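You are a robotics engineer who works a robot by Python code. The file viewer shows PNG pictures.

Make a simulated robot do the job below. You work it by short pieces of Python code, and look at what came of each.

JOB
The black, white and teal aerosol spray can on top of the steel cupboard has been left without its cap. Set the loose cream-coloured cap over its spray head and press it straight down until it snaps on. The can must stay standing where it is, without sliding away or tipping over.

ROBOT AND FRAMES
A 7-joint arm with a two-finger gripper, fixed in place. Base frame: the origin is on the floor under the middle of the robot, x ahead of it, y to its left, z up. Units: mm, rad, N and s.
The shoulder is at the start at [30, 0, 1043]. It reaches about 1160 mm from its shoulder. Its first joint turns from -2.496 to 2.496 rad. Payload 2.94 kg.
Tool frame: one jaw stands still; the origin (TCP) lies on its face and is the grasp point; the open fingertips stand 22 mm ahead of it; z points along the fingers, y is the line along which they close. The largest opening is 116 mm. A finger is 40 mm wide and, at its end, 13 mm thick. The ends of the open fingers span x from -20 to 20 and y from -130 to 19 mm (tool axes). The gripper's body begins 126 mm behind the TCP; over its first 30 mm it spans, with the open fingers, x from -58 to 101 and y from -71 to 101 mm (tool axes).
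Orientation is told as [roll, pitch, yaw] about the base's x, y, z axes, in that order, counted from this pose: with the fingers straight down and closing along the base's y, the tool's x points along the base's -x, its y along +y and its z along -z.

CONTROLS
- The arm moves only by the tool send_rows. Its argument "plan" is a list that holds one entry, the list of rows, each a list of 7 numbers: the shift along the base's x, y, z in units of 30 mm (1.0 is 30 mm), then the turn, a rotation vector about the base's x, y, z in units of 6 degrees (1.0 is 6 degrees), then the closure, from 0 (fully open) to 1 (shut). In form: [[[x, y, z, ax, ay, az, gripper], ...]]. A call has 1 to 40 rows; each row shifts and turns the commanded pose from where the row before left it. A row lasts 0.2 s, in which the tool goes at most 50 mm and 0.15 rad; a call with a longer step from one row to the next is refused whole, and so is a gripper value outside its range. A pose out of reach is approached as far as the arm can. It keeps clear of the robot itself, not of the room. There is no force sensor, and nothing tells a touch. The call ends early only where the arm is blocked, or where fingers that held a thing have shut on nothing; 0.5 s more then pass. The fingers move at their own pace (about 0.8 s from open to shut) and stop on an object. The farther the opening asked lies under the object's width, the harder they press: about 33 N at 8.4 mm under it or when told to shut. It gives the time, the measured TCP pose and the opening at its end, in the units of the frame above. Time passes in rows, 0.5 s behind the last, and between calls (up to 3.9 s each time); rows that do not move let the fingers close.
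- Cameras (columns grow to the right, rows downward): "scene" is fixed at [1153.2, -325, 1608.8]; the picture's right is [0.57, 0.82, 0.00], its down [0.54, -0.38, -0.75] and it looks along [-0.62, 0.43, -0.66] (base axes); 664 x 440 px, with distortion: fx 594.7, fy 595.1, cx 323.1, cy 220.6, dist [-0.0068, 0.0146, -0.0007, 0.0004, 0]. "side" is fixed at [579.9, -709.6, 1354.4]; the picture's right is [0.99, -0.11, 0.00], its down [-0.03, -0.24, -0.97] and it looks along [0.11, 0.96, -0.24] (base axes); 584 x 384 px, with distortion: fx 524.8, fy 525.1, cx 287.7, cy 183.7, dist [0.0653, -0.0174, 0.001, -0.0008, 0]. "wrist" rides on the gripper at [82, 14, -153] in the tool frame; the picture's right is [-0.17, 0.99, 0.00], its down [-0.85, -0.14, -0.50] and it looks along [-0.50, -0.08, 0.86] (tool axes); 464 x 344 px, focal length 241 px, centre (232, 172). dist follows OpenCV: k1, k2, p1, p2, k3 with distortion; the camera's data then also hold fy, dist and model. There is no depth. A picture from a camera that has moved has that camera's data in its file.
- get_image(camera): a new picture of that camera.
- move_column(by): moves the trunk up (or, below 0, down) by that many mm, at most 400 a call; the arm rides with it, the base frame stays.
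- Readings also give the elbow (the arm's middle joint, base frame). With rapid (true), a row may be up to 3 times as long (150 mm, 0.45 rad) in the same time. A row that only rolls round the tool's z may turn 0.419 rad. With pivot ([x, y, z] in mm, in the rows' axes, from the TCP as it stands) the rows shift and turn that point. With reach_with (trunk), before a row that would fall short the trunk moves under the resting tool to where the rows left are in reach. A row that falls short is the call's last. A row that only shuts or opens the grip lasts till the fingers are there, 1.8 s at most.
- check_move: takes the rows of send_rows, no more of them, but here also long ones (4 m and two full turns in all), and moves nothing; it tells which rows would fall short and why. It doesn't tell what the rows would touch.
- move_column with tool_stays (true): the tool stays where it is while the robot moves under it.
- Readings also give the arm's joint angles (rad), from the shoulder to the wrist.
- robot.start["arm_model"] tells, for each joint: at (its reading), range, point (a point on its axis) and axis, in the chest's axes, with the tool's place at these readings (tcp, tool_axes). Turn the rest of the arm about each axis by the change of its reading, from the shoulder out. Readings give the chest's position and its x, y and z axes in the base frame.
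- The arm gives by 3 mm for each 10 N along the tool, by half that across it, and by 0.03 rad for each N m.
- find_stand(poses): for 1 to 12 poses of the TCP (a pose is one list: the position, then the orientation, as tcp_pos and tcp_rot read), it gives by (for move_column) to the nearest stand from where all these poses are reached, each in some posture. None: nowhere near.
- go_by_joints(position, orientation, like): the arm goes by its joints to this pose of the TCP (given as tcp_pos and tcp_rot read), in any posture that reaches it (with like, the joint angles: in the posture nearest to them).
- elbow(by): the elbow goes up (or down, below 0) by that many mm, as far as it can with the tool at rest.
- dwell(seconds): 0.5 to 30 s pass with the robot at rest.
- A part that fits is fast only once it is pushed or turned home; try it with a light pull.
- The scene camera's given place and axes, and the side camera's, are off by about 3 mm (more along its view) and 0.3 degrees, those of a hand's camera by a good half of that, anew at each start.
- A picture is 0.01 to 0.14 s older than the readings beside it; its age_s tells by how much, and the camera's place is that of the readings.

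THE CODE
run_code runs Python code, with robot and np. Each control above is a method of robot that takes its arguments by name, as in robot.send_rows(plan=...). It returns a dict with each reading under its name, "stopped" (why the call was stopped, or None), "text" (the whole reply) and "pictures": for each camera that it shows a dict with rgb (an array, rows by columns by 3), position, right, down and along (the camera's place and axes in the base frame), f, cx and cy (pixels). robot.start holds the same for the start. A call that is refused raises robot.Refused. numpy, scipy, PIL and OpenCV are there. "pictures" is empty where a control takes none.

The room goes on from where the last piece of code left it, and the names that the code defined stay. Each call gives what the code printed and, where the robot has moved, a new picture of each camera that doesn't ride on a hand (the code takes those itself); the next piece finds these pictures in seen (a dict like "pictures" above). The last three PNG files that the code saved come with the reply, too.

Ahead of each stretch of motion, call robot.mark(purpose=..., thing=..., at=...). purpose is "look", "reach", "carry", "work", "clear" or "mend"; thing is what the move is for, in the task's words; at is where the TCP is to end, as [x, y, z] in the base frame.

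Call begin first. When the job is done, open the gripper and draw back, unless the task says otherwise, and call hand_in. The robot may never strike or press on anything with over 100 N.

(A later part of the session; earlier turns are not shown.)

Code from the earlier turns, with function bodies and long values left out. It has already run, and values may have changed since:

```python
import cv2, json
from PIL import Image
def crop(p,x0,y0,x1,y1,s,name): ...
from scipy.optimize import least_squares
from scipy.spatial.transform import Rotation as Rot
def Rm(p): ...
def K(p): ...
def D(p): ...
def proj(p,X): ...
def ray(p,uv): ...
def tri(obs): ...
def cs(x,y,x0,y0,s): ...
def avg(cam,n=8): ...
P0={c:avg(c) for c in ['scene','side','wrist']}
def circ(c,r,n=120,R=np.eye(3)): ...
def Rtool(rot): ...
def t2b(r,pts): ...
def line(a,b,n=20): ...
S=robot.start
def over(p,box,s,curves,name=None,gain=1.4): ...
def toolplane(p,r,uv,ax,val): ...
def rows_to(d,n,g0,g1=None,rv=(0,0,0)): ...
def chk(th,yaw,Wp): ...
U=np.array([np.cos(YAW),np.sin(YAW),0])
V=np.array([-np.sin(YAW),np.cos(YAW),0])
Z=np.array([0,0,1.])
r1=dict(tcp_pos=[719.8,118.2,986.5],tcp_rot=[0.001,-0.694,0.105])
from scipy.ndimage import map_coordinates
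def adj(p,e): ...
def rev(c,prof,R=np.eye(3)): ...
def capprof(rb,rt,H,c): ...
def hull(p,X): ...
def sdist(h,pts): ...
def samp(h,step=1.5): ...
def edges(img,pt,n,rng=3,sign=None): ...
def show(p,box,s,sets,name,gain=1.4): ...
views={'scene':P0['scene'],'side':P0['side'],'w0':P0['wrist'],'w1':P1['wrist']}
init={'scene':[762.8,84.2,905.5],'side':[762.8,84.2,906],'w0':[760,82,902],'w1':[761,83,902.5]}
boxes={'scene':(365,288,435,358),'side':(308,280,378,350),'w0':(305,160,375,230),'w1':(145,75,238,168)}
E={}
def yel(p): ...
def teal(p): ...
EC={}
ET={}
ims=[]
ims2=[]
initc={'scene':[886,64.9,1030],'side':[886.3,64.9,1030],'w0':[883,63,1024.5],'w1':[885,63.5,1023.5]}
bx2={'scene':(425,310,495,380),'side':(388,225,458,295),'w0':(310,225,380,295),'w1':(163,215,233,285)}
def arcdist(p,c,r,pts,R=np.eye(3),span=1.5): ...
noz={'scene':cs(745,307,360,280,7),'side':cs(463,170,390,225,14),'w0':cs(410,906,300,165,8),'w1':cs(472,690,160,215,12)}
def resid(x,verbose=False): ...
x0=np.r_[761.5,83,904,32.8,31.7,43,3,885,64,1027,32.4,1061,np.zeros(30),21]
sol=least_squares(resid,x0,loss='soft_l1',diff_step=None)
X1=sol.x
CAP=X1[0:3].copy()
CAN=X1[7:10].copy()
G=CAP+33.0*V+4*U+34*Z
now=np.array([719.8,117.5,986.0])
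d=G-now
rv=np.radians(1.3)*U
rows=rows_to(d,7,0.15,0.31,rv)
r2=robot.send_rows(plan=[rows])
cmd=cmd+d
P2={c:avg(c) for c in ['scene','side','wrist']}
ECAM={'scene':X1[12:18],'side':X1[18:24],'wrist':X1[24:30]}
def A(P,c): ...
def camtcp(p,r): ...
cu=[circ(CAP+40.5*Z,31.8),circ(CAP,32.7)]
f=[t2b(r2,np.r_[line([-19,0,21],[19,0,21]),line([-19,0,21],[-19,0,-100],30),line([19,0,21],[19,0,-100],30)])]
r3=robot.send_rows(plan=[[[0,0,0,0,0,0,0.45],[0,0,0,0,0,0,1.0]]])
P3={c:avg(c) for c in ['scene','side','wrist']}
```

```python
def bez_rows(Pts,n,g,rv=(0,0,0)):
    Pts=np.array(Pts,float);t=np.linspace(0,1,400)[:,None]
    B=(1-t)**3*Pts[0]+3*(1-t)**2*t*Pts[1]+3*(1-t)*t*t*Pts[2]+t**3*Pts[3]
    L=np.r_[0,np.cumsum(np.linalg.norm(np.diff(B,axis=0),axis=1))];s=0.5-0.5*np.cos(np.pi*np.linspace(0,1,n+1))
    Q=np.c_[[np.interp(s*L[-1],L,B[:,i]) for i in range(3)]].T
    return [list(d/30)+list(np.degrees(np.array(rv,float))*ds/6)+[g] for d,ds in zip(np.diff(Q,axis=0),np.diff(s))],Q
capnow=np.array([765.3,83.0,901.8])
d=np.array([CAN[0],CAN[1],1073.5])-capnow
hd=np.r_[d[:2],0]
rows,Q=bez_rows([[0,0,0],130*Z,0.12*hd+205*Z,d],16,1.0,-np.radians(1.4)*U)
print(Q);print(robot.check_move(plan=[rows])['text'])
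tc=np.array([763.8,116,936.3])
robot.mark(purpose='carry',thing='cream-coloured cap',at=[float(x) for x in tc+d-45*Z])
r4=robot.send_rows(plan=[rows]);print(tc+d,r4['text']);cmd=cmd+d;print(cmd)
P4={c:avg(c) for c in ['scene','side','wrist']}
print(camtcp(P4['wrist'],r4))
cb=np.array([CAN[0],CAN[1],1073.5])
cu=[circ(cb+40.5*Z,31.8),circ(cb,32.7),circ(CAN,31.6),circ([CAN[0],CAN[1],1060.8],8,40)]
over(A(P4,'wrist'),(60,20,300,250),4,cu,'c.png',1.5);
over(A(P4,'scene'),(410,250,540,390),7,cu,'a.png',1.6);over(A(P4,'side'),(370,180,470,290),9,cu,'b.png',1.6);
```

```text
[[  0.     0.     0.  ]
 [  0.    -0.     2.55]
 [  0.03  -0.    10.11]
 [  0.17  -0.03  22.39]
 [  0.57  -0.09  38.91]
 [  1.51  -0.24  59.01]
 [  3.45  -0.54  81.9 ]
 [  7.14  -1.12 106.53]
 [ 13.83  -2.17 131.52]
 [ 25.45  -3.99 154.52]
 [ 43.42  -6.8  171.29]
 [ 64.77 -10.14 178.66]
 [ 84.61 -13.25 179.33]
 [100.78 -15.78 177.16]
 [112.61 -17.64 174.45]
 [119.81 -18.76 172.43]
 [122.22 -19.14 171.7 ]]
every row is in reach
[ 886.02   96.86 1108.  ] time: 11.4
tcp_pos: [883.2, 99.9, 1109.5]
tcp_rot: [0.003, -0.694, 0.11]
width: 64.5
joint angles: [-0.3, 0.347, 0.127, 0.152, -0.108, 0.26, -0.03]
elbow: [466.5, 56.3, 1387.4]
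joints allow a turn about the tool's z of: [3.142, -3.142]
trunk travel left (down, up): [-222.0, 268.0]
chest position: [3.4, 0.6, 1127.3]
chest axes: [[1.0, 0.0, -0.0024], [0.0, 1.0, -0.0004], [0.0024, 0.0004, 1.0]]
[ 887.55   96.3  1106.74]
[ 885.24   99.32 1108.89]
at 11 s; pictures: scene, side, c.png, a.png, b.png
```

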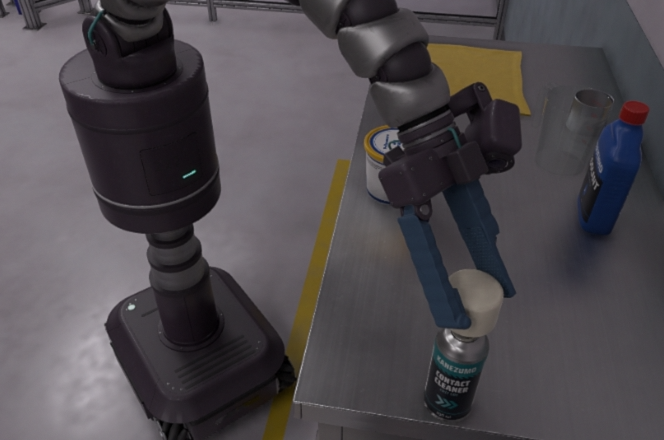

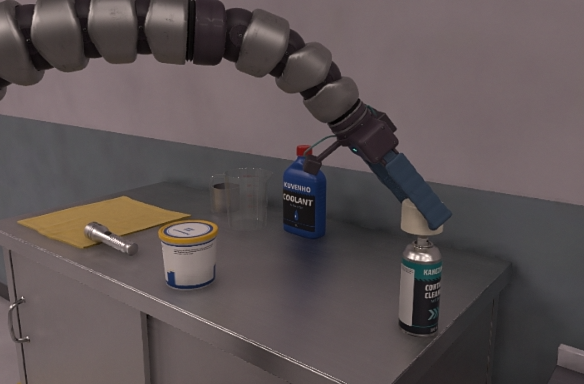

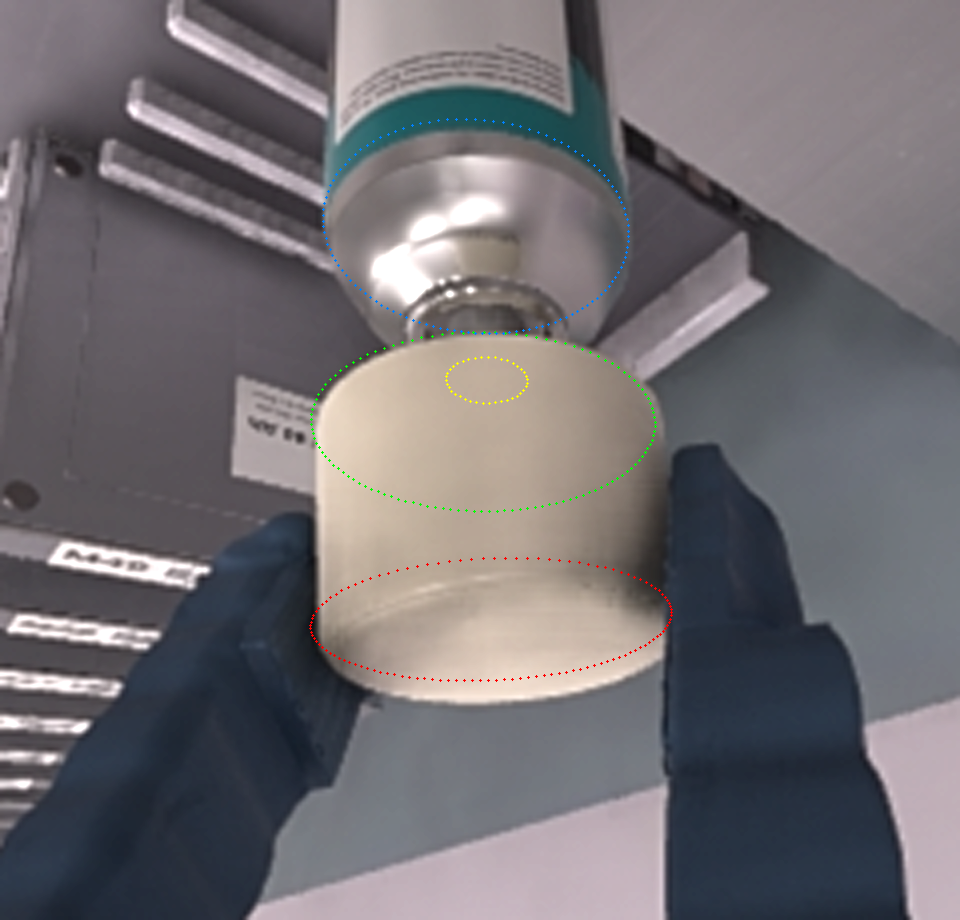

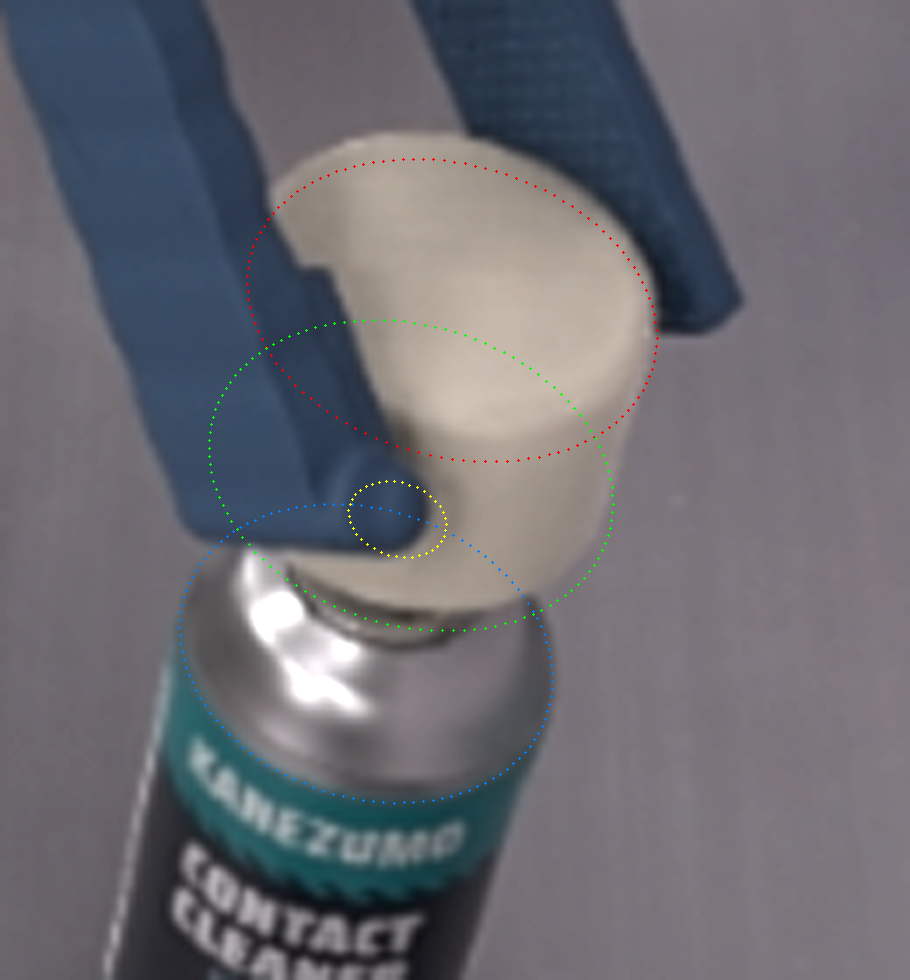

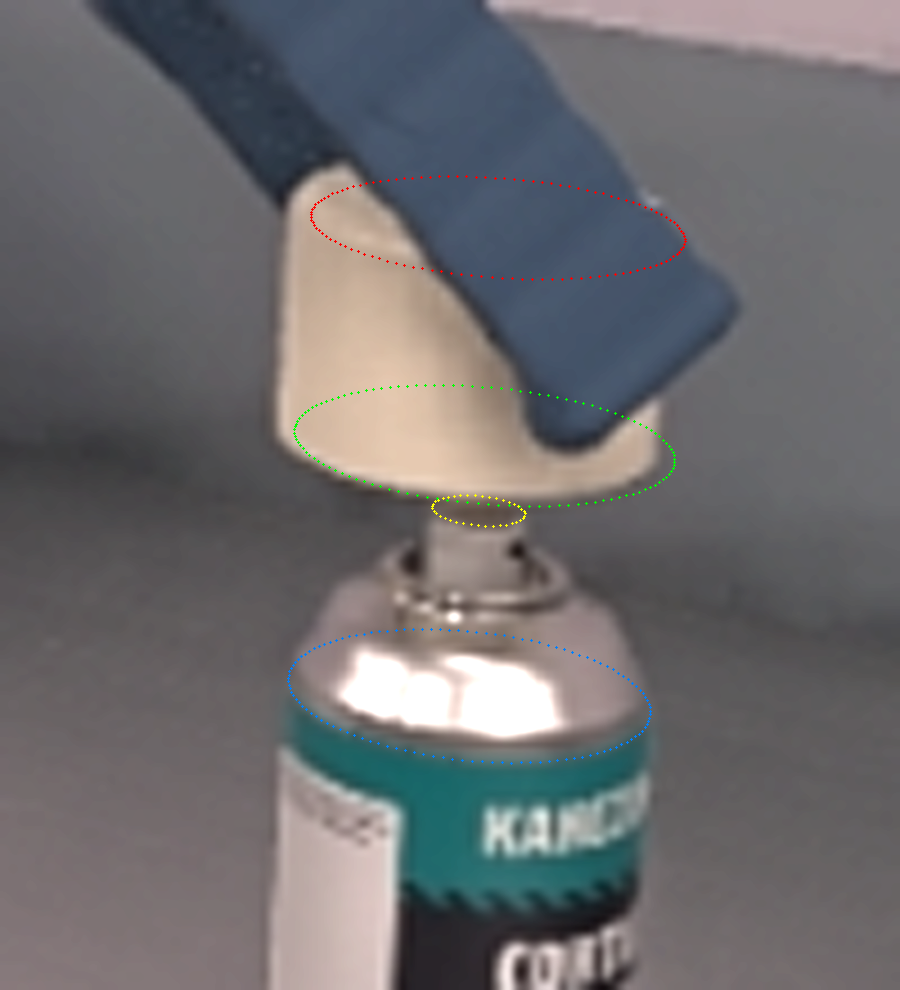

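```python
def inpoly(poly,pts): return np.array([cv2.pointPolygonTest(np.array(poly,np.float32),(float(a),float(b)),False)>=0 for a,b in pts])
B4={'scene':(410,250,540,390,7),'side':(370,180,470,290,9),'wrist':(60,20,300,250,4)}
occ={'scene':[[(0,0),(230,0),(290,200),(440,470),(440,560),(300,585),(150,585)]],
     'side':[[(200,0),(340,170),(520,440),(600,470),(680,410),(780,320),(560,0)]],
     'wrist':[[(655,450),(900,440),(900,900),(655,900)]]}
def gam(p): return 255*(p['rgb']/255.)**1.0
EH={};ET4={};c0=cb+[-2.5,2,1]
def canedges(p,c,r=31.7,rng=4):
    d=p['position']-c;a0=np.arctan2(d[1],d[0]);am=np.arccos(r/np.hypot(*d[:2]))
    a=a0+np.linspace(-am+.2,am-.2,40);X=c+r*np.c_[np.cos(a),np.sin(a),0*a]
    pt=proj(p,X);t=np.gradient(pt,axis=0);n=np.c_[t[:,1],-t[:,0]];n*=np.sign((n*(proj(p,X+Z)-pt)).sum(1))[:,None];n/=np.linalg.norm(n,axis=1)[:,None]
    q,g=edges(teal(p),pt,n,rng,-1);top=q[g>5];sd=[]
    for aa in a0+np.array([-1,1])*am:
        rr=np.array([np.cos(aa),np.sin(aa),0]);X=c+r*rr+np.linspace(-105,-3,30)[:,None]*Z
        pt=proj(p,X);t=np.gradient(pt,axis=0);n=np.c_[t[:,1],-t[:,0]];n*=np.sign((n*(proj(p,X+rr)-pt)).sum(1))[:,None];n/=np.linalg.norm(n,axis=1)[:,None]
        q,g=edges(p['rgb'],pt,n,1.6);sd.append(q[g>10])
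    return top,np.vstack(sd)
for k,nm in zip(['scene','side','wrist'],'abc'):
    p=A(P4,k);b=B4[k]
    pt,n=samp(hull(p,rev(c0,capprof(*X1[3:7]))))
    q,g=edges(p['rgb'],pt,n,2.8);ok=g>14
    for po in occ[k]: ok&=~inpoly([cs(*v,b[0],b[1],b[4]) for v in po],q)
    EH[k]=q[ok];ET4[k]=canedges(p,CAN+(2*Z if k=='wrist' else 0))
    bb={'scene':(410,250,540,425),'side':(370,180,470,340),'wrist':(90,0,280,220)}[k]
    show(p,bb,6 if k!='wrist' else 5,[EH[k],*ET4[k]],nm+'.png',1.5)
```

```text
at 11 s; pictures: a.png, b.png, c.png
```

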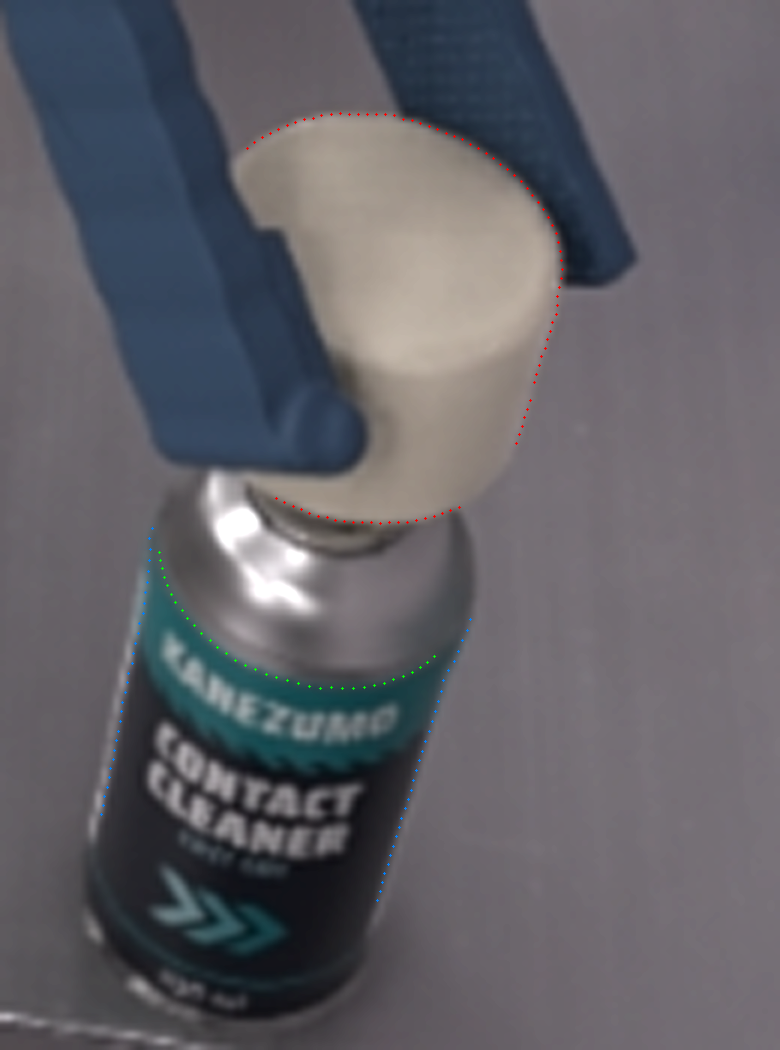

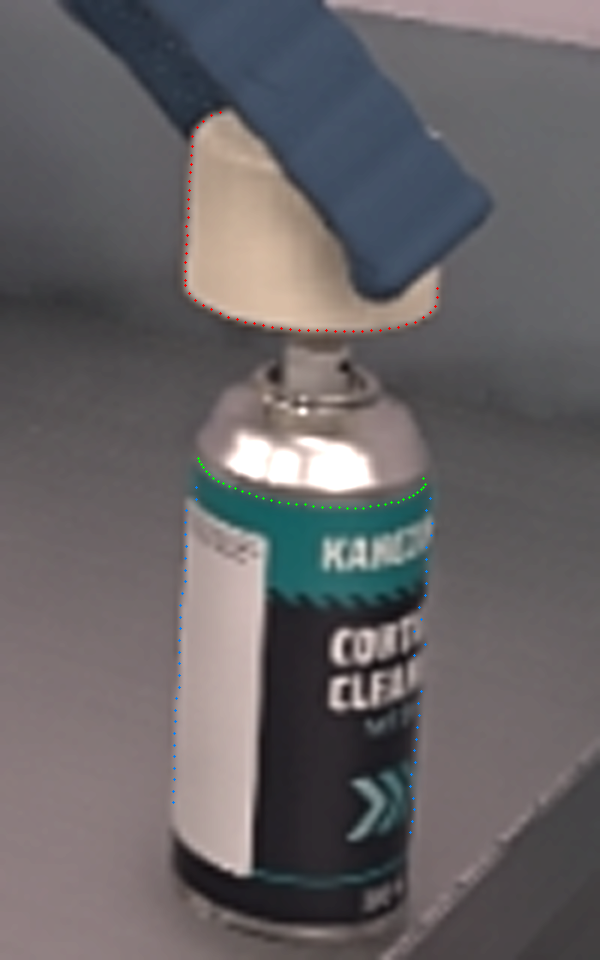

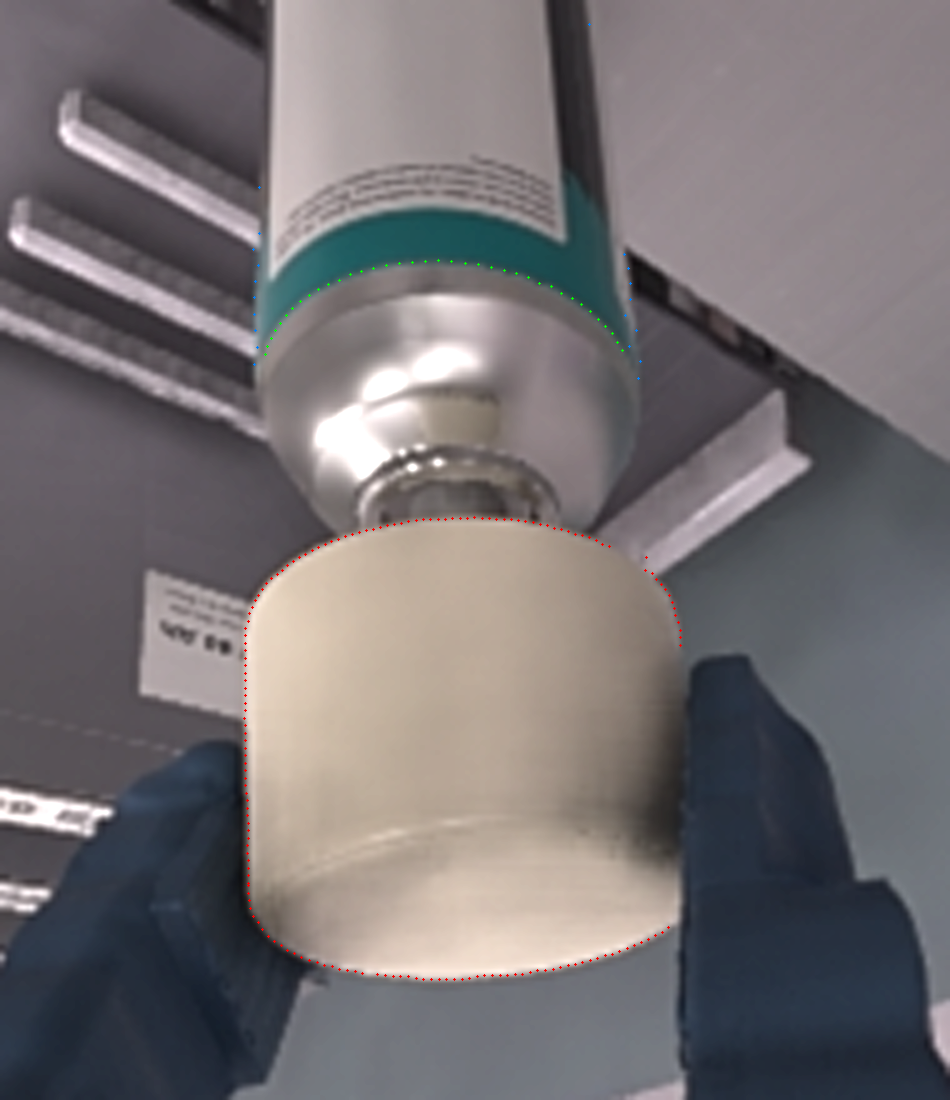

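```python
def Rt2(t): return Rot.from_rotvec(np.radians([t[0],t[1],0])).as_matrix()
def resid2(x,verbose=False,use=('scene','side','wrist')):
    out=[resid(x[:43])]
    hc=x[43:46];tl=x[46:48];ew=x[48:54];can=x[7:10];rc=x[10]
    e={'scene':x[12:18],'side':x[18:24],'wrist':x[24:30]+ew}
    for k in use:
        q=adj(P4[k],e[k])
        o=[sdist(hull(q,rev(hc,capprof(*x[3:7]),Rt2(tl))),EH[k])/.5,arcdist(q,can,rc,ET4[k][0])/.6,sdist(hull(q,rev(can,[(rc,-160),(rc,40)])),ET4[k][1])/1.2]
        if verbose: print(k,[(np.mean(i).round(2),np.std(i).round(2)) for i in o])
        out+=o
    out.append(ew/np.array([.9,.9,.9,.1,.1,.1]))
    return np.concatenate(out)
for use in [('scene','side'),('side','wrist'),('scene','wrist'),('scene','side','wrist')]:
    sol=least_squares(resid2,np.r_[X1,c0,0,0,np.zeros(6)],loss='soft_l1',kwargs=dict(use=use));X2=sol.x
    print(use,X2[:12]);print('  held',X2[43:48],'rel',X2[43:46]-X2[7:10],'ew',X2[48:])
resid2(X2,True);print(X2[12:42].reshape(-1,6))
C=np.linalg.inv(sol.jac.T@sol.jac);print(np.sqrt(np.diag(C))[46:48],[np.sqrt(C[43+i,43+i]+C[7+i,7+i]-2*C[43+i,7+i]) for i in range(3)])
```

```text
('scene', 'side') [ 763.69   83.22  901.32   32.68   31.94   44.23    3.64  887.89   63.7  1025.97   31.21 1061.15]
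  held [ 884.85   65.46 1074.5    -0.55   -0.14] rel [-3.04  1.76 48.53] ew [0. 0. 0. 0. 0. 0.]
('side', 'wrist') [ 763.88   83.5   901.21   32.7    31.95   44.53    4.18  888.2    63.97 1026.12   31.69 1061.11]
  held [ 885.45   65.1  1074.53   -0.95   -0.59] rel [-2.75  1.14 48.42] ew [-0.41 -0.71 -0.13 -0.01 -0.01 -0.08]
('scene', 'wrist') [ 763.73   83.55  901.26   32.68   31.98   44.54    4.2   888.1    63.89 1026.     31.29 1061.21]
  held [ 885.36   65.12 1074.95   -1.1    -0.43] rel [-2.75  1.23 48.95] ew [-0.36 -0.53 -0.08 -0.02  0.   -0.04]
('scene', 'side', 'wrist') [ 764.12   83.51  901.09   32.65   32.     44.69    4.36  888.37   63.91 1026.11   31.4  1061.25]
  held [ 885.54   65.13 1074.72   -0.99   -0.38] rel [-2.83  1.23 48.61] ew [-0.37 -0.57 -0.12  0.01 -0.01 -0.06]
scene [(np.float64(0.08), np.float64(0.27)), (np.float64(0.02), np.float64(0.31)), (np.float64(-0.36), np.float64(0.3))]
side [(np.float64(0.16), np.float64(0.19)), (np.float64(0.31), np.float64(0.48)), (np.float64(0.23), np.float64(0.39))]
wrist [(np.float64(-0.01), np.float64(0.38)), (np.float64(-0.02), np.float64(0.25)), (np.float64(0.42), np.float64(0.69))]
[[-1.24 -0.38  0.31  0.3  -0.08  0.06]
 [ 0.18  0.35 -2.42  0.2  -0.11 -0.11]
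 [ 0.11 -0.13 -1.88  0.28 -0.14 -0.09]
 [ 0.03  0.01  0.04  0.01  0.    0.01]
 [ 0.21  0.28 -0.13  0.02 -0.02  0.  ]]
[0.22 0.3 ] [np.float64(0.19722127032357095), np.float64(0.1635762966061763), np.float64(0.2593528489860783)]
at 11 s; pictures: none, as the robot has not moved
```

```python
ECAM={'scene':X2[12:18],'side':X2[18:24],'wrist':X2[24:30]};CAN=X2[7:10].copy();SH=X2[3:7].copy();RC=X2[10]
a=np.array(rows_to([0,0,-36.5],7,1.0));b=np.array(rows_to([2.8,-1.25,0],4,1.0,rv=np.radians([0.9,0.35,0])))
a[:4,:6]+=b[:,:6]
r5=robot.send_rows(plan=[a.tolist()],pivot=[0.7,-33,-34.3]);print(r5['text'])
P5={c:avg(c) for c in ['scene','side','wrist']}
print(camtcp(P5['wrist'],r5))
hc4=X2[43:46].copy()
def measure(PP,c0,tl0=(0,0),pics=True,rng=2.5):
    EH={};ETT={}
    for k in PP:
        p=A(PP,k);b=B4[k]
        if k=='wrist':
            pt,n=samp(hull(adj(P4[k],X2[24:30]+X2[48:54]),rev(hc4,capprof(*SH),Rt2(X2[46:48]))));sh=0
        else:
            pt,n=samp(hull(p,rev(c0,capprof(*SH),Rt2(tl0))));sh=proj(p,c0+20*Z)[0]-proj(p,hc4+20*Z)[0]
        q,g=edges(p['rgb'],pt,n,rng);ok=g>12
        for po in occ[k]: ok&=~inpoly([cs(*v,b[0],b[1],b[4])+sh for v in po],q)
        EH[k]=q[ok];t,s=canedges(p,CAN,31.5,3);h=hull(p,rev(c0,capprof(*SH)))
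        ETT[k]=(t[sdist(h,t)>1.0],s[sdist(h,s)>1.5])
    def rs(x):
        out=[];can=CAN+np.r_[x[11:13],0]
        for k in PP:
            q=adj(PP[k],ECAM[k]+(x[5:11] if k=='wrist' else 0))
            out+=[sdist(hull(q,rev(x[:3],capprof(*SH),Rt2(x[3:5]))),EH[k])/.5,sdist(hull(q,rev(can,[(RC,-160),(RC,40)])),ETT[k][1])/1.2]
            if len(ETT[k][0]): out.append(arcdist(q,can,RC,ETT[k][0])/.6)
        out+=[x[5:11]/np.array([.9,.9,.9,.1,.1,.1]),x[11:13]/.3]
        return np.concatenate(out)
    x=least_squares(rs,np.r_[c0,tl0,np.zeros(8)],loss='soft_l1').x
    print('rel',x[:3]-CAN,'tilt',x[3:5],'ew',x[5:11],'can shift',x[11:])
    if pics:
        for k,nm in zip(['scene','side','wrist'],'abc'):
            bb={'scene':(410,270,530,425),'side':(370,200,470,340),'wrist':(90,20,280,220)}[k]
            show(PP[k],bb,6 if k!='wrist' else 5,[EH[k],*ETT[k]],nm+'.png',1.5)
    return x
m5=measure(P5,CAN+12*Z)
```

```text
time: 13.1
tcp_pos: [889.1, 97.0, 1072.6]
tcp_rot: [0.018, -0.691, 0.1]
width: 64.5
joint angles: [-0.295, 0.363, 0.134, 0.159, -0.077, 0.236, -0.054]
elbow: [473.3, 52.8, 1366.2]
joints allow a turn about the tool's z of: [3.142, -3.142]
trunk travel left (down, up): [-222.0, 268.0]
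chest position: [3.4, 0.5, 1127.3]
chest axes: [[1.0, 0.0, -0.0024], [0.0, 1.0, -0.0003], [0.0024, 0.0003, 1.0]]
[ 888.77   95.88 1071.47]
rel [ 1.79 -1.11 12.02] tilt [-0.77 -0.22] ew [ 0.48  0.28  0.46 -0.04  0.02  0.39] can shift [-0.14  0.02]
at 13 s; pictures: scene, side, a.png, b.png, c.png
```

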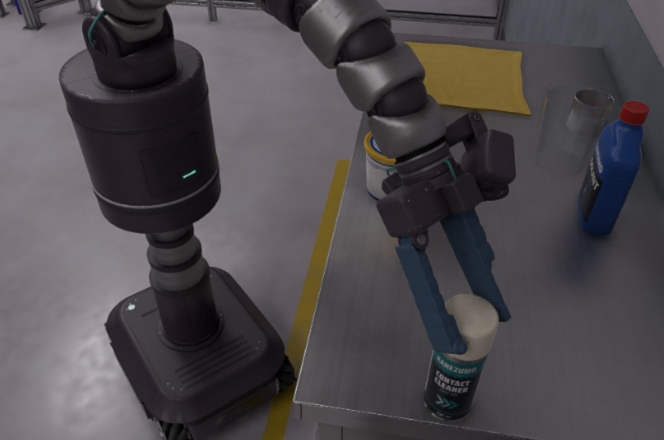

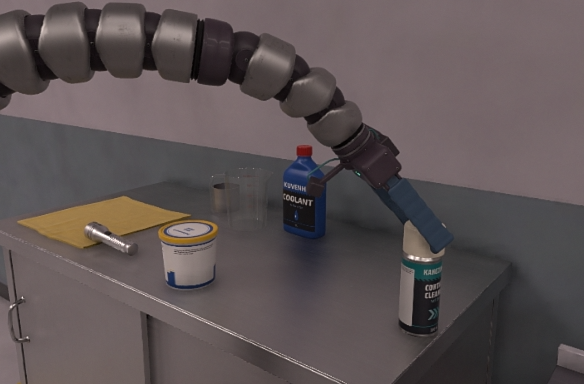

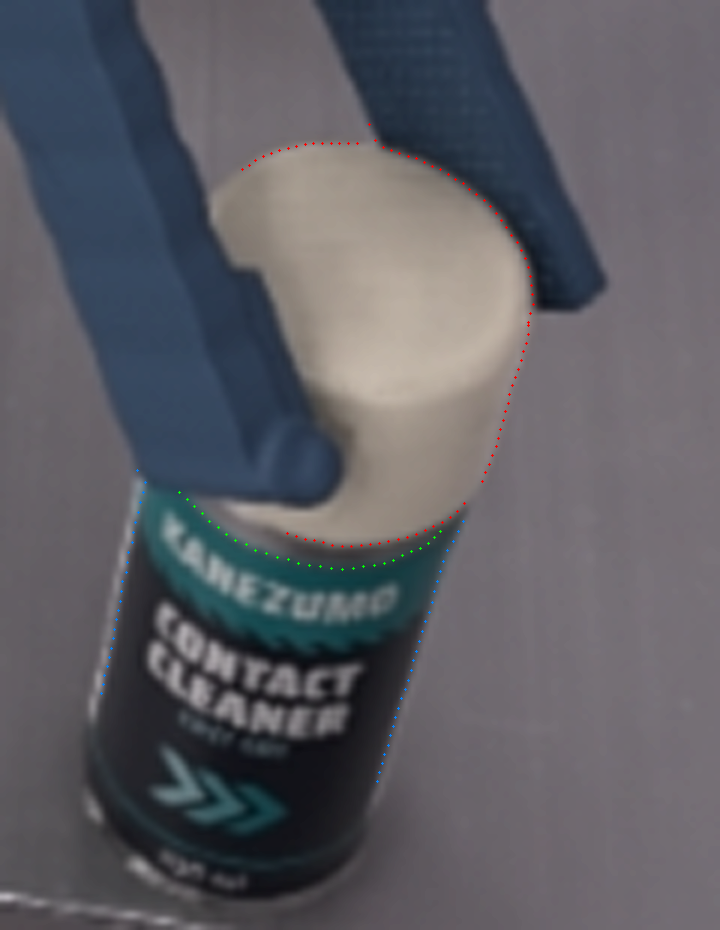

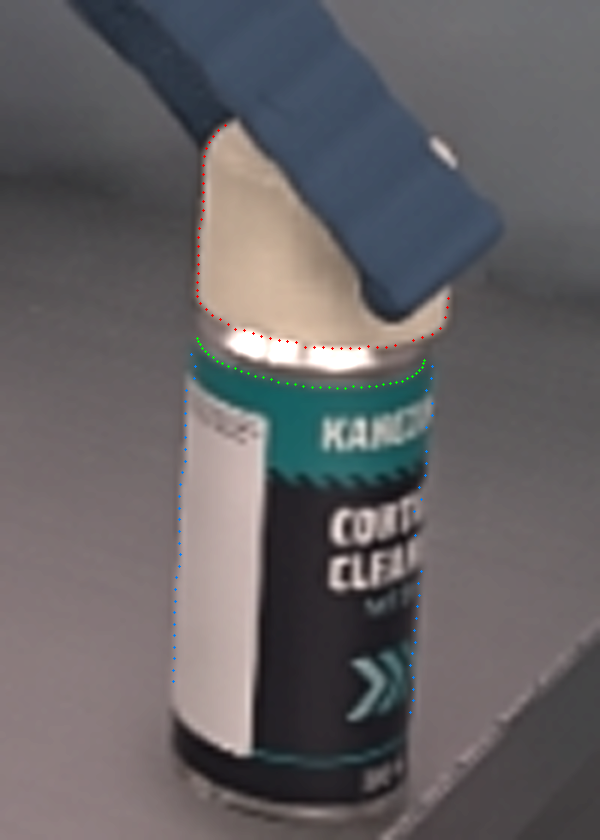

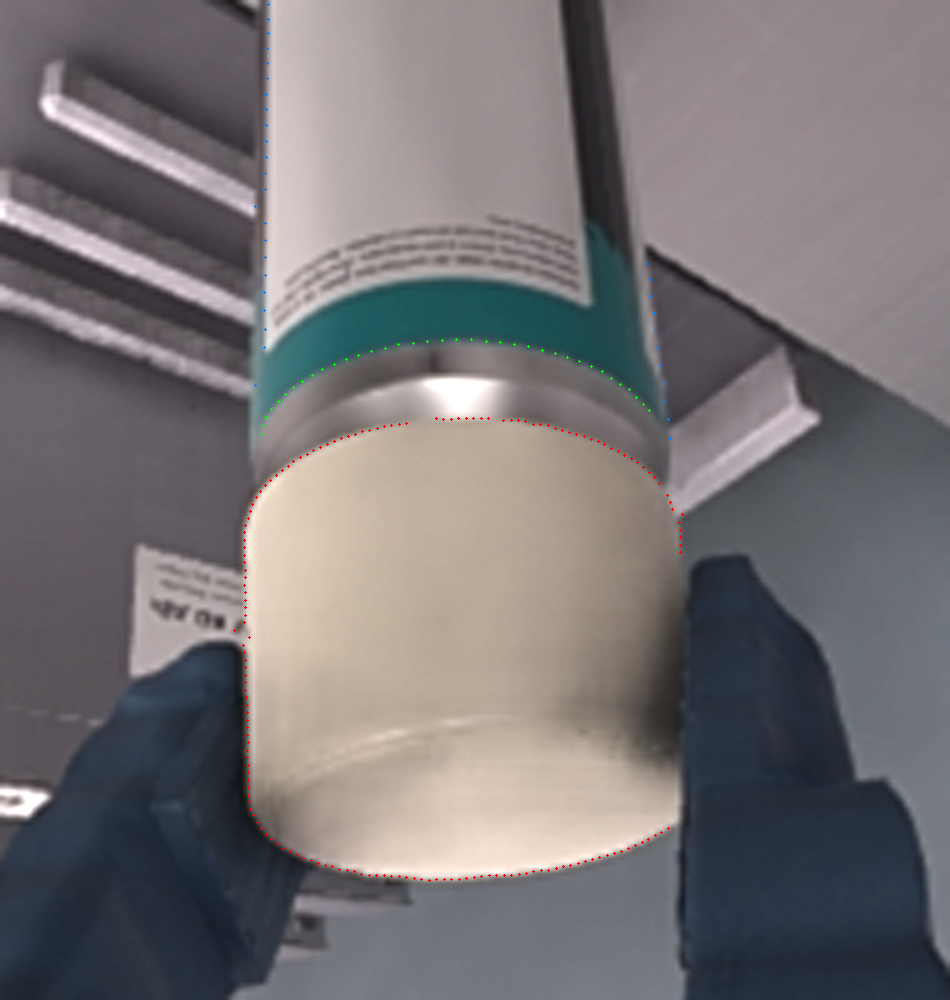

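```python
_ce=canedges
def canedges(p,c,r=31.7,rng=4):
    top,sd=_ce(p,c,r,rng)
    if p['f']<300:
        d=p['position']-c;a0=np.arctan2(d[1],d[0]);am=np.arccos(r/np.hypot(*d[:2]));o=[]
        for aa in a0+np.array([-1,1])*am:
            rr=np.array([np.cos(aa),np.sin(aa),0]);X=c+r*rr+np.linspace(-30,-2,14)[:,None]*Z
            pt=proj(p,X);t=np.gradient(pt,axis=0);n=np.c_[t[:,1],-t[:,0]];n*=np.sign((n*(proj(p,X+rr)-pt)).sum(1))[:,None];n/=np.linalg.norm(n,axis=1)[:,None]
            q,g=edges(p['rgb'],pt+0.6*n,n,1.2);o.append(q[g>8])
        sd=np.vstack(o)
    elif p['f']>590: sd=sd[sd[:,0]>460]
    return top,sd
P5b={c:avg(c) for c in ['scene','side','wrist']}
print(camtcp(P5b['wrist'],r5))
m5=measure(P5,CAN+[1.5,-1,12],pics=False)
m5s=measure({k:P5b[k] for k in ['scene','side']},CAN+[1.5,-1,12],pics=False)
m5b=measure(P5b,CAN+[1.5,-1,12])
```

```text
[ 888.77   95.88 1071.47]
rel [ 1.76 -0.97 11.96] tilt [-0.47 -0.15] ew [ 0.29  0.27  0.57  0.01 -0.    0.03] can shift [-0.24 -0.04]
rel [ 1.55 -0.58 11.78] tilt [0.02 0.27] ew [0. 0. 0. 0. 0. 0.] can shift [-0.22 -0.23]
rel [ 1.76 -0.99 11.96] tilt [-0.49 -0.17] ew [ 0.28  0.28  0.55  0.01 -0.    0.03] can shift [-0.25 -0.06]
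at 13 s; pictures: a.png, b.png, c.png
```

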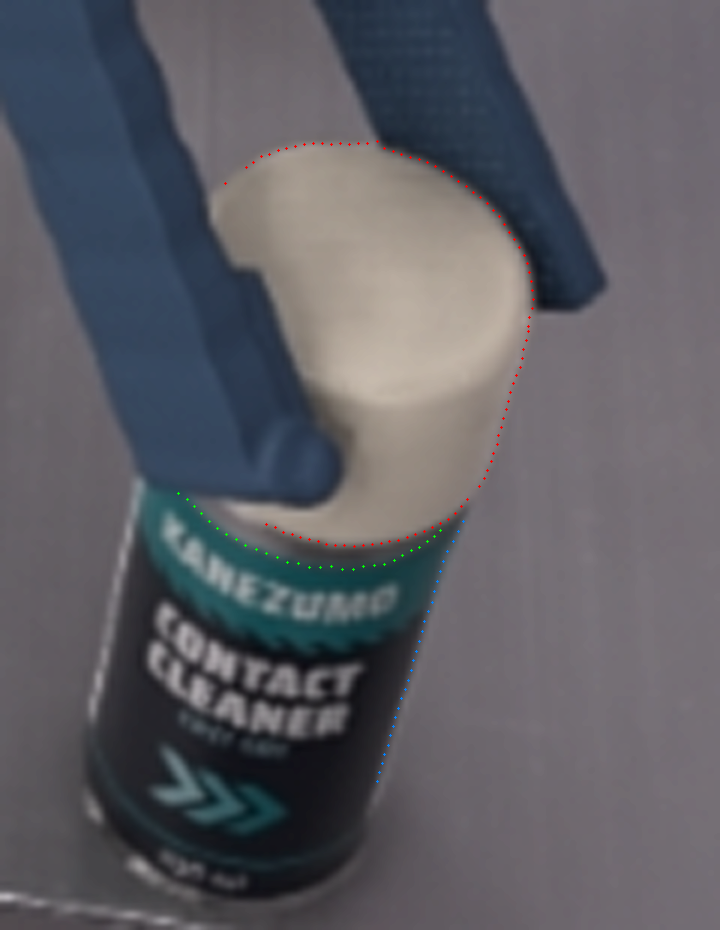

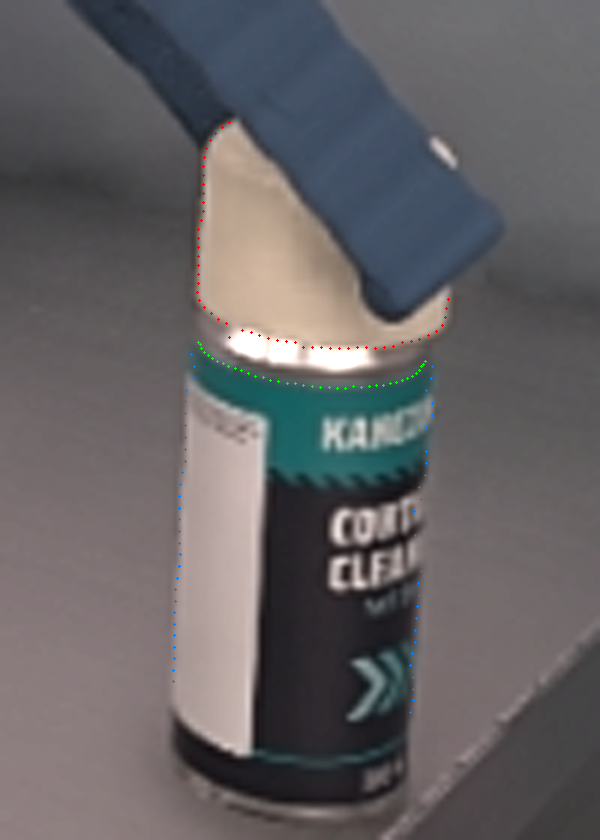

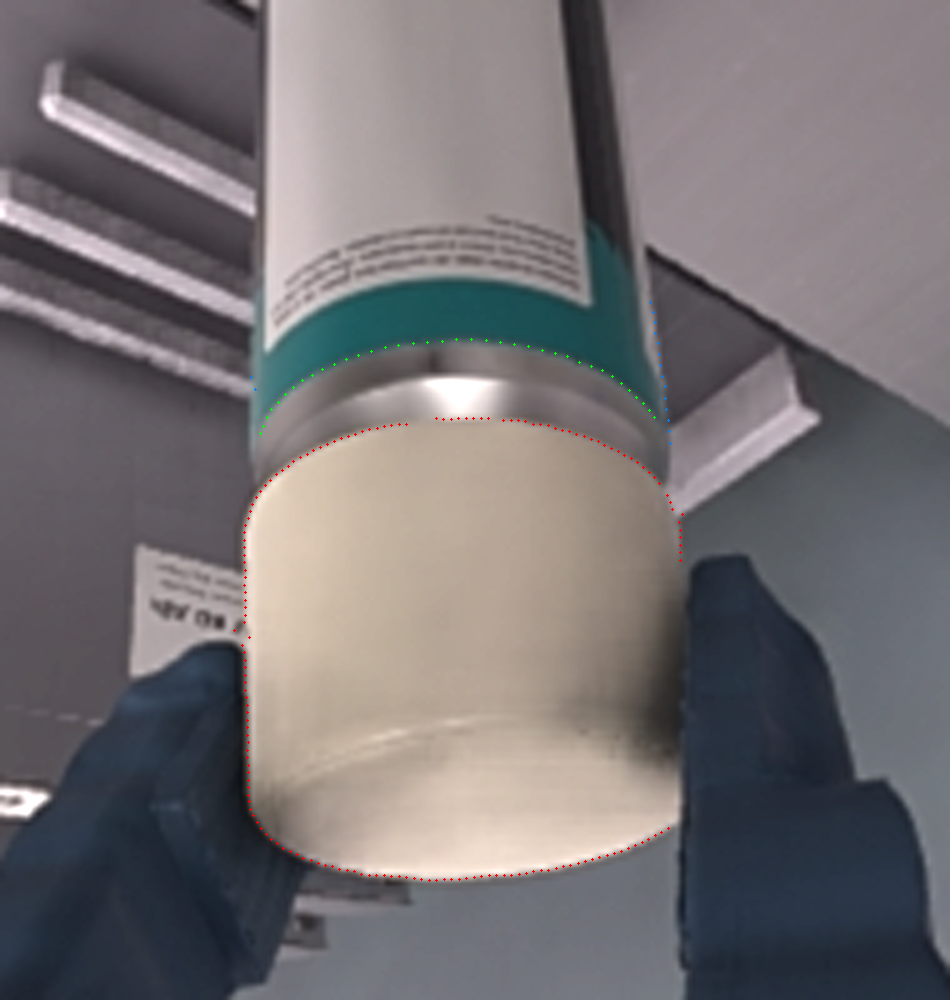

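```python
a=np.array(rows_to([0,0,-12],5,1.0));b=np.array(rows_to([-1.8,0.8,0],2,1.0,rv=np.radians([0.2,0,0])))
a[:2,:6]+=b[:,:6]
r6=robot.send_rows(plan=[a.tolist()],pivot=[0.7,-33,-34.3]);print(r6['text'])
P6={c:avg(c) for c in ['scene','side','wrist']}
print(camtcp(P6['wrist'],r6))
m6=measure(P6,CAN+[0,0,1.5])
```

```text
time: 14.3
tcp_pos: [887.8, 97.5, 1066.5]
tcp_rot: [0.011, -0.699, 0.107]
width: 64.5
joint angles: [-0.293, 0.361, 0.133, 0.168, -0.086, 0.225, -0.049]
elbow: [475.2, 51.0, 1363.1]
joints allow a turn about the tool's z of: [3.142, -3.142]
trunk travel left (down, up): [-222.0, 268.0]
chest position: [2.7, 0.5, 1127.4]
chest axes: [[1.0, 0.0001, -0.0018], [-0.0001, 1.0, -0.0004], [0.0018, 0.0004, 1.0]]
[ 888.31   96.39 1067.72]
rel [ 0.61 -0.89  5.61] tilt [-0.71 -0.46] ew [ 0.15 -1.56  0.62 -0.05 -0.    0.  ] can shift [ 0.09 -0.05]
at 14 s; pictures: scene, side, a.png, b.png, c.png
```

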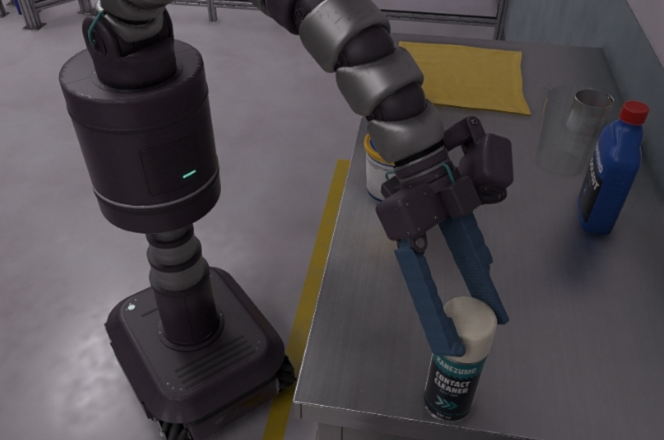

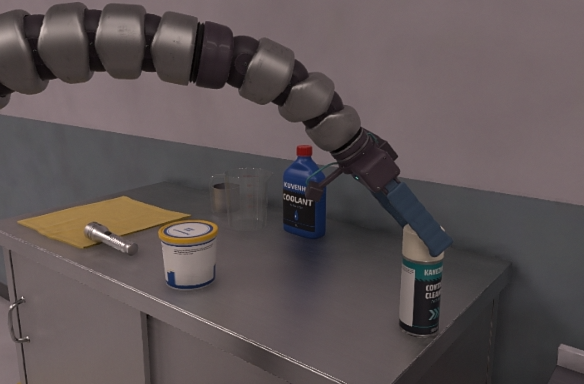

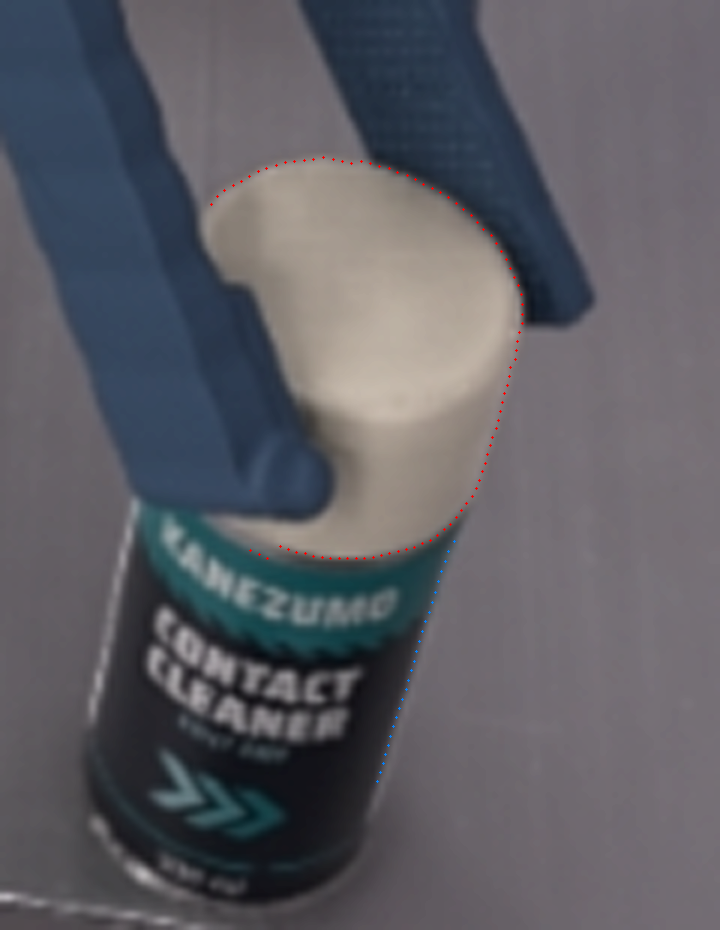

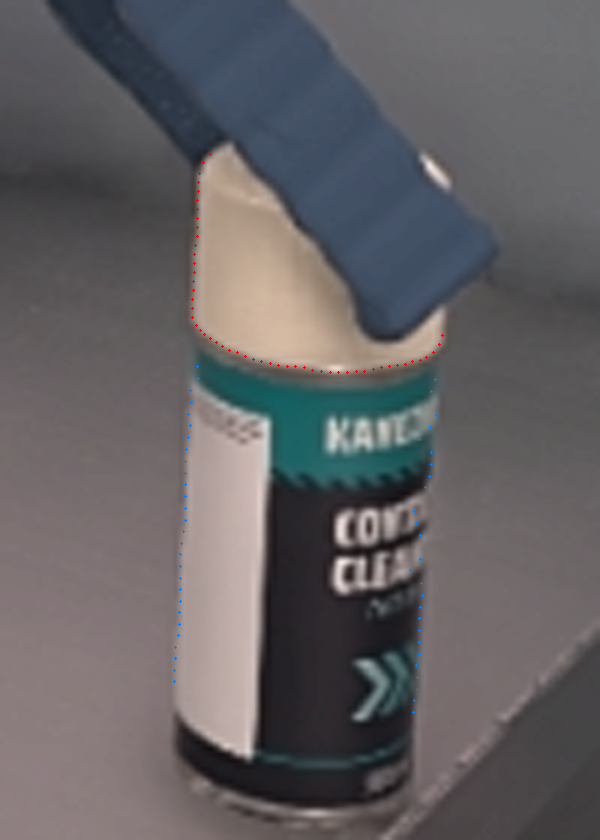

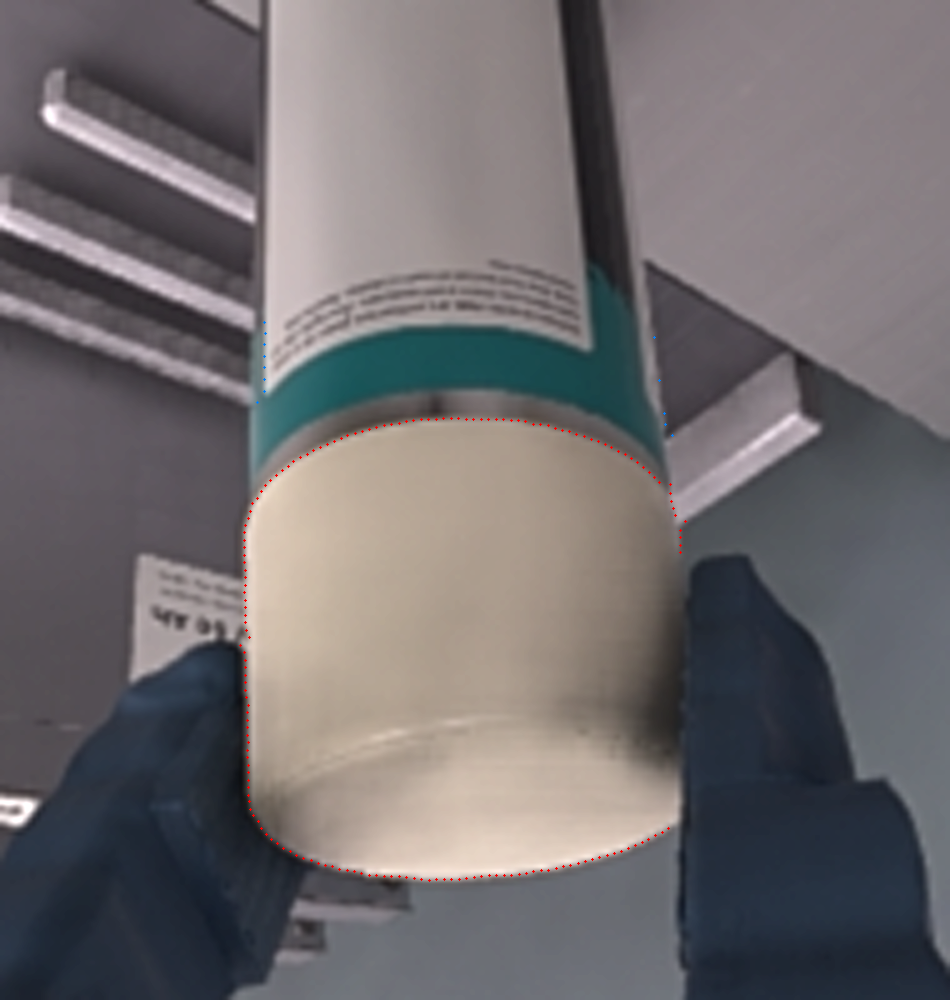

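```python
def canmotion(Pa,Pb,zs=(-118,-14)):
    data=[]
    for k in ['scene','side']:
        p=A(Pa,k);d=p['position']-CAN;a0=np.arctan2(d[1],d[0])
        aa,zz=np.meshgrid(a0+np.linspace(-1.15,1.15,60),np.linspace(*zs,90))
        X=np.c_[RC*np.cos(aa.ravel()),RC*np.sin(aa.ravel()),zz.ravel()+125]
        ga=cv2.GaussianBlur(Pa[k]['rgb'].astype(float).mean(2),(0,0),.7);gb=cv2.GaussianBlur(Pb[k]['rgb'].astype(float).mean(2),(0,0),.7)
        uv=proj(p,CAN-125*Z+X);data.append((p,X,map_coordinates(ga,[uv[:,1],uv[:,0]],order=3),gb))
    def rs(x):
        o=[]
        for p,X,ia,gb in data:
            uv=proj(p,CAN-125*Z+x[:3]+Rot.from_rotvec(np.radians(x[3:6])).apply(X));ib=map_coordinates(gb,[uv[:,1],uv[:,0]],order=3)
            o.append((ib-ib.mean())/ib.std()-(ia-ia.mean())/ia.std())
        return np.concatenate(o)
    s=least_squares(rs,np.zeros(6),diff_step=None,loss='soft_l1',f_scale=.2);x=s.x
    print('can base shift',x[:3],'rot deg',x[3:],'top shift',x[:3]+Rot.from_rotvec(np.radians(x[3:6])).apply(130*Z)-130*Z,'rms',np.std(s.fun).round(3));return x
canmotion(P0,P5);canmotion(P5,P6);
```

```text
can base shift [ 0.04 -0.   -0.03] rot deg [-0.01 -0.03  0.03] top shift [-0.04  0.01 -0.03] rms 0.055
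can base shift [ 0.63 -0.82  0.03] rot deg [ 0.    0.05 -0.05] top shift [ 0.73 -0.83  0.03] rms 0.066
at 14 s; pictures: none, as the robot has not moved
```

```python
robot.mark(purpose='work',thing='cream-coloured cap',at=[887.8,96.8,1061.0])
r7=robot.send_rows(plan=[rows_to([0,0,-6],4,1.0,rv=np.radians(0.5)*U+np.radians(0.4)*V)],pivot=[0.7,-33,-34.3]);print(r7['text'])
P7={c:avg(c) for c in ['scene','side','wrist']}
print(camtcp(P7['wrist'],r7));canmotion(P5,P7)
m7=measure(P7,CAN+[0.7,-0.8,3])
```

```text
time: 15.3
tcp_pos: [887.6, 96.6, 1065.8]
tcp_rot: [0.022, -0.699, 0.097]
width: 64.5
joint angles: [-0.293, 0.363, 0.134, 0.166, -0.072, 0.225, -0.056]
elbow: [476.0, 51.4, 1364.2]
joints allow a turn about the tool's z of: [3.142, -3.142]
trunk travel left (down, up): [-222.0, 268.0]
chest position: [0.4, -0.1, 1127.2]
chest axes: [[1.0, 0.0, -0.001], [0.0, 1.0, -0.0004], [0.001, 0.0004, 1.0]]
[ 887.47   95.45 1065.52]
can base shift [ 0.6  -0.87  0.03] rot deg [-0.    0.04 -0.05] top shift [ 0.68 -0.86  0.03] rms 0.067
rel [ 0.57 -0.93  4.81] tilt [-0.39 -0.35] ew [ 1.05  0.05  0.94 -0.02 -0.02  0.03] can shift [ 0.16 -0.51]
at 15 s; pictures: scene, side, a.png, b.png, c.png
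```

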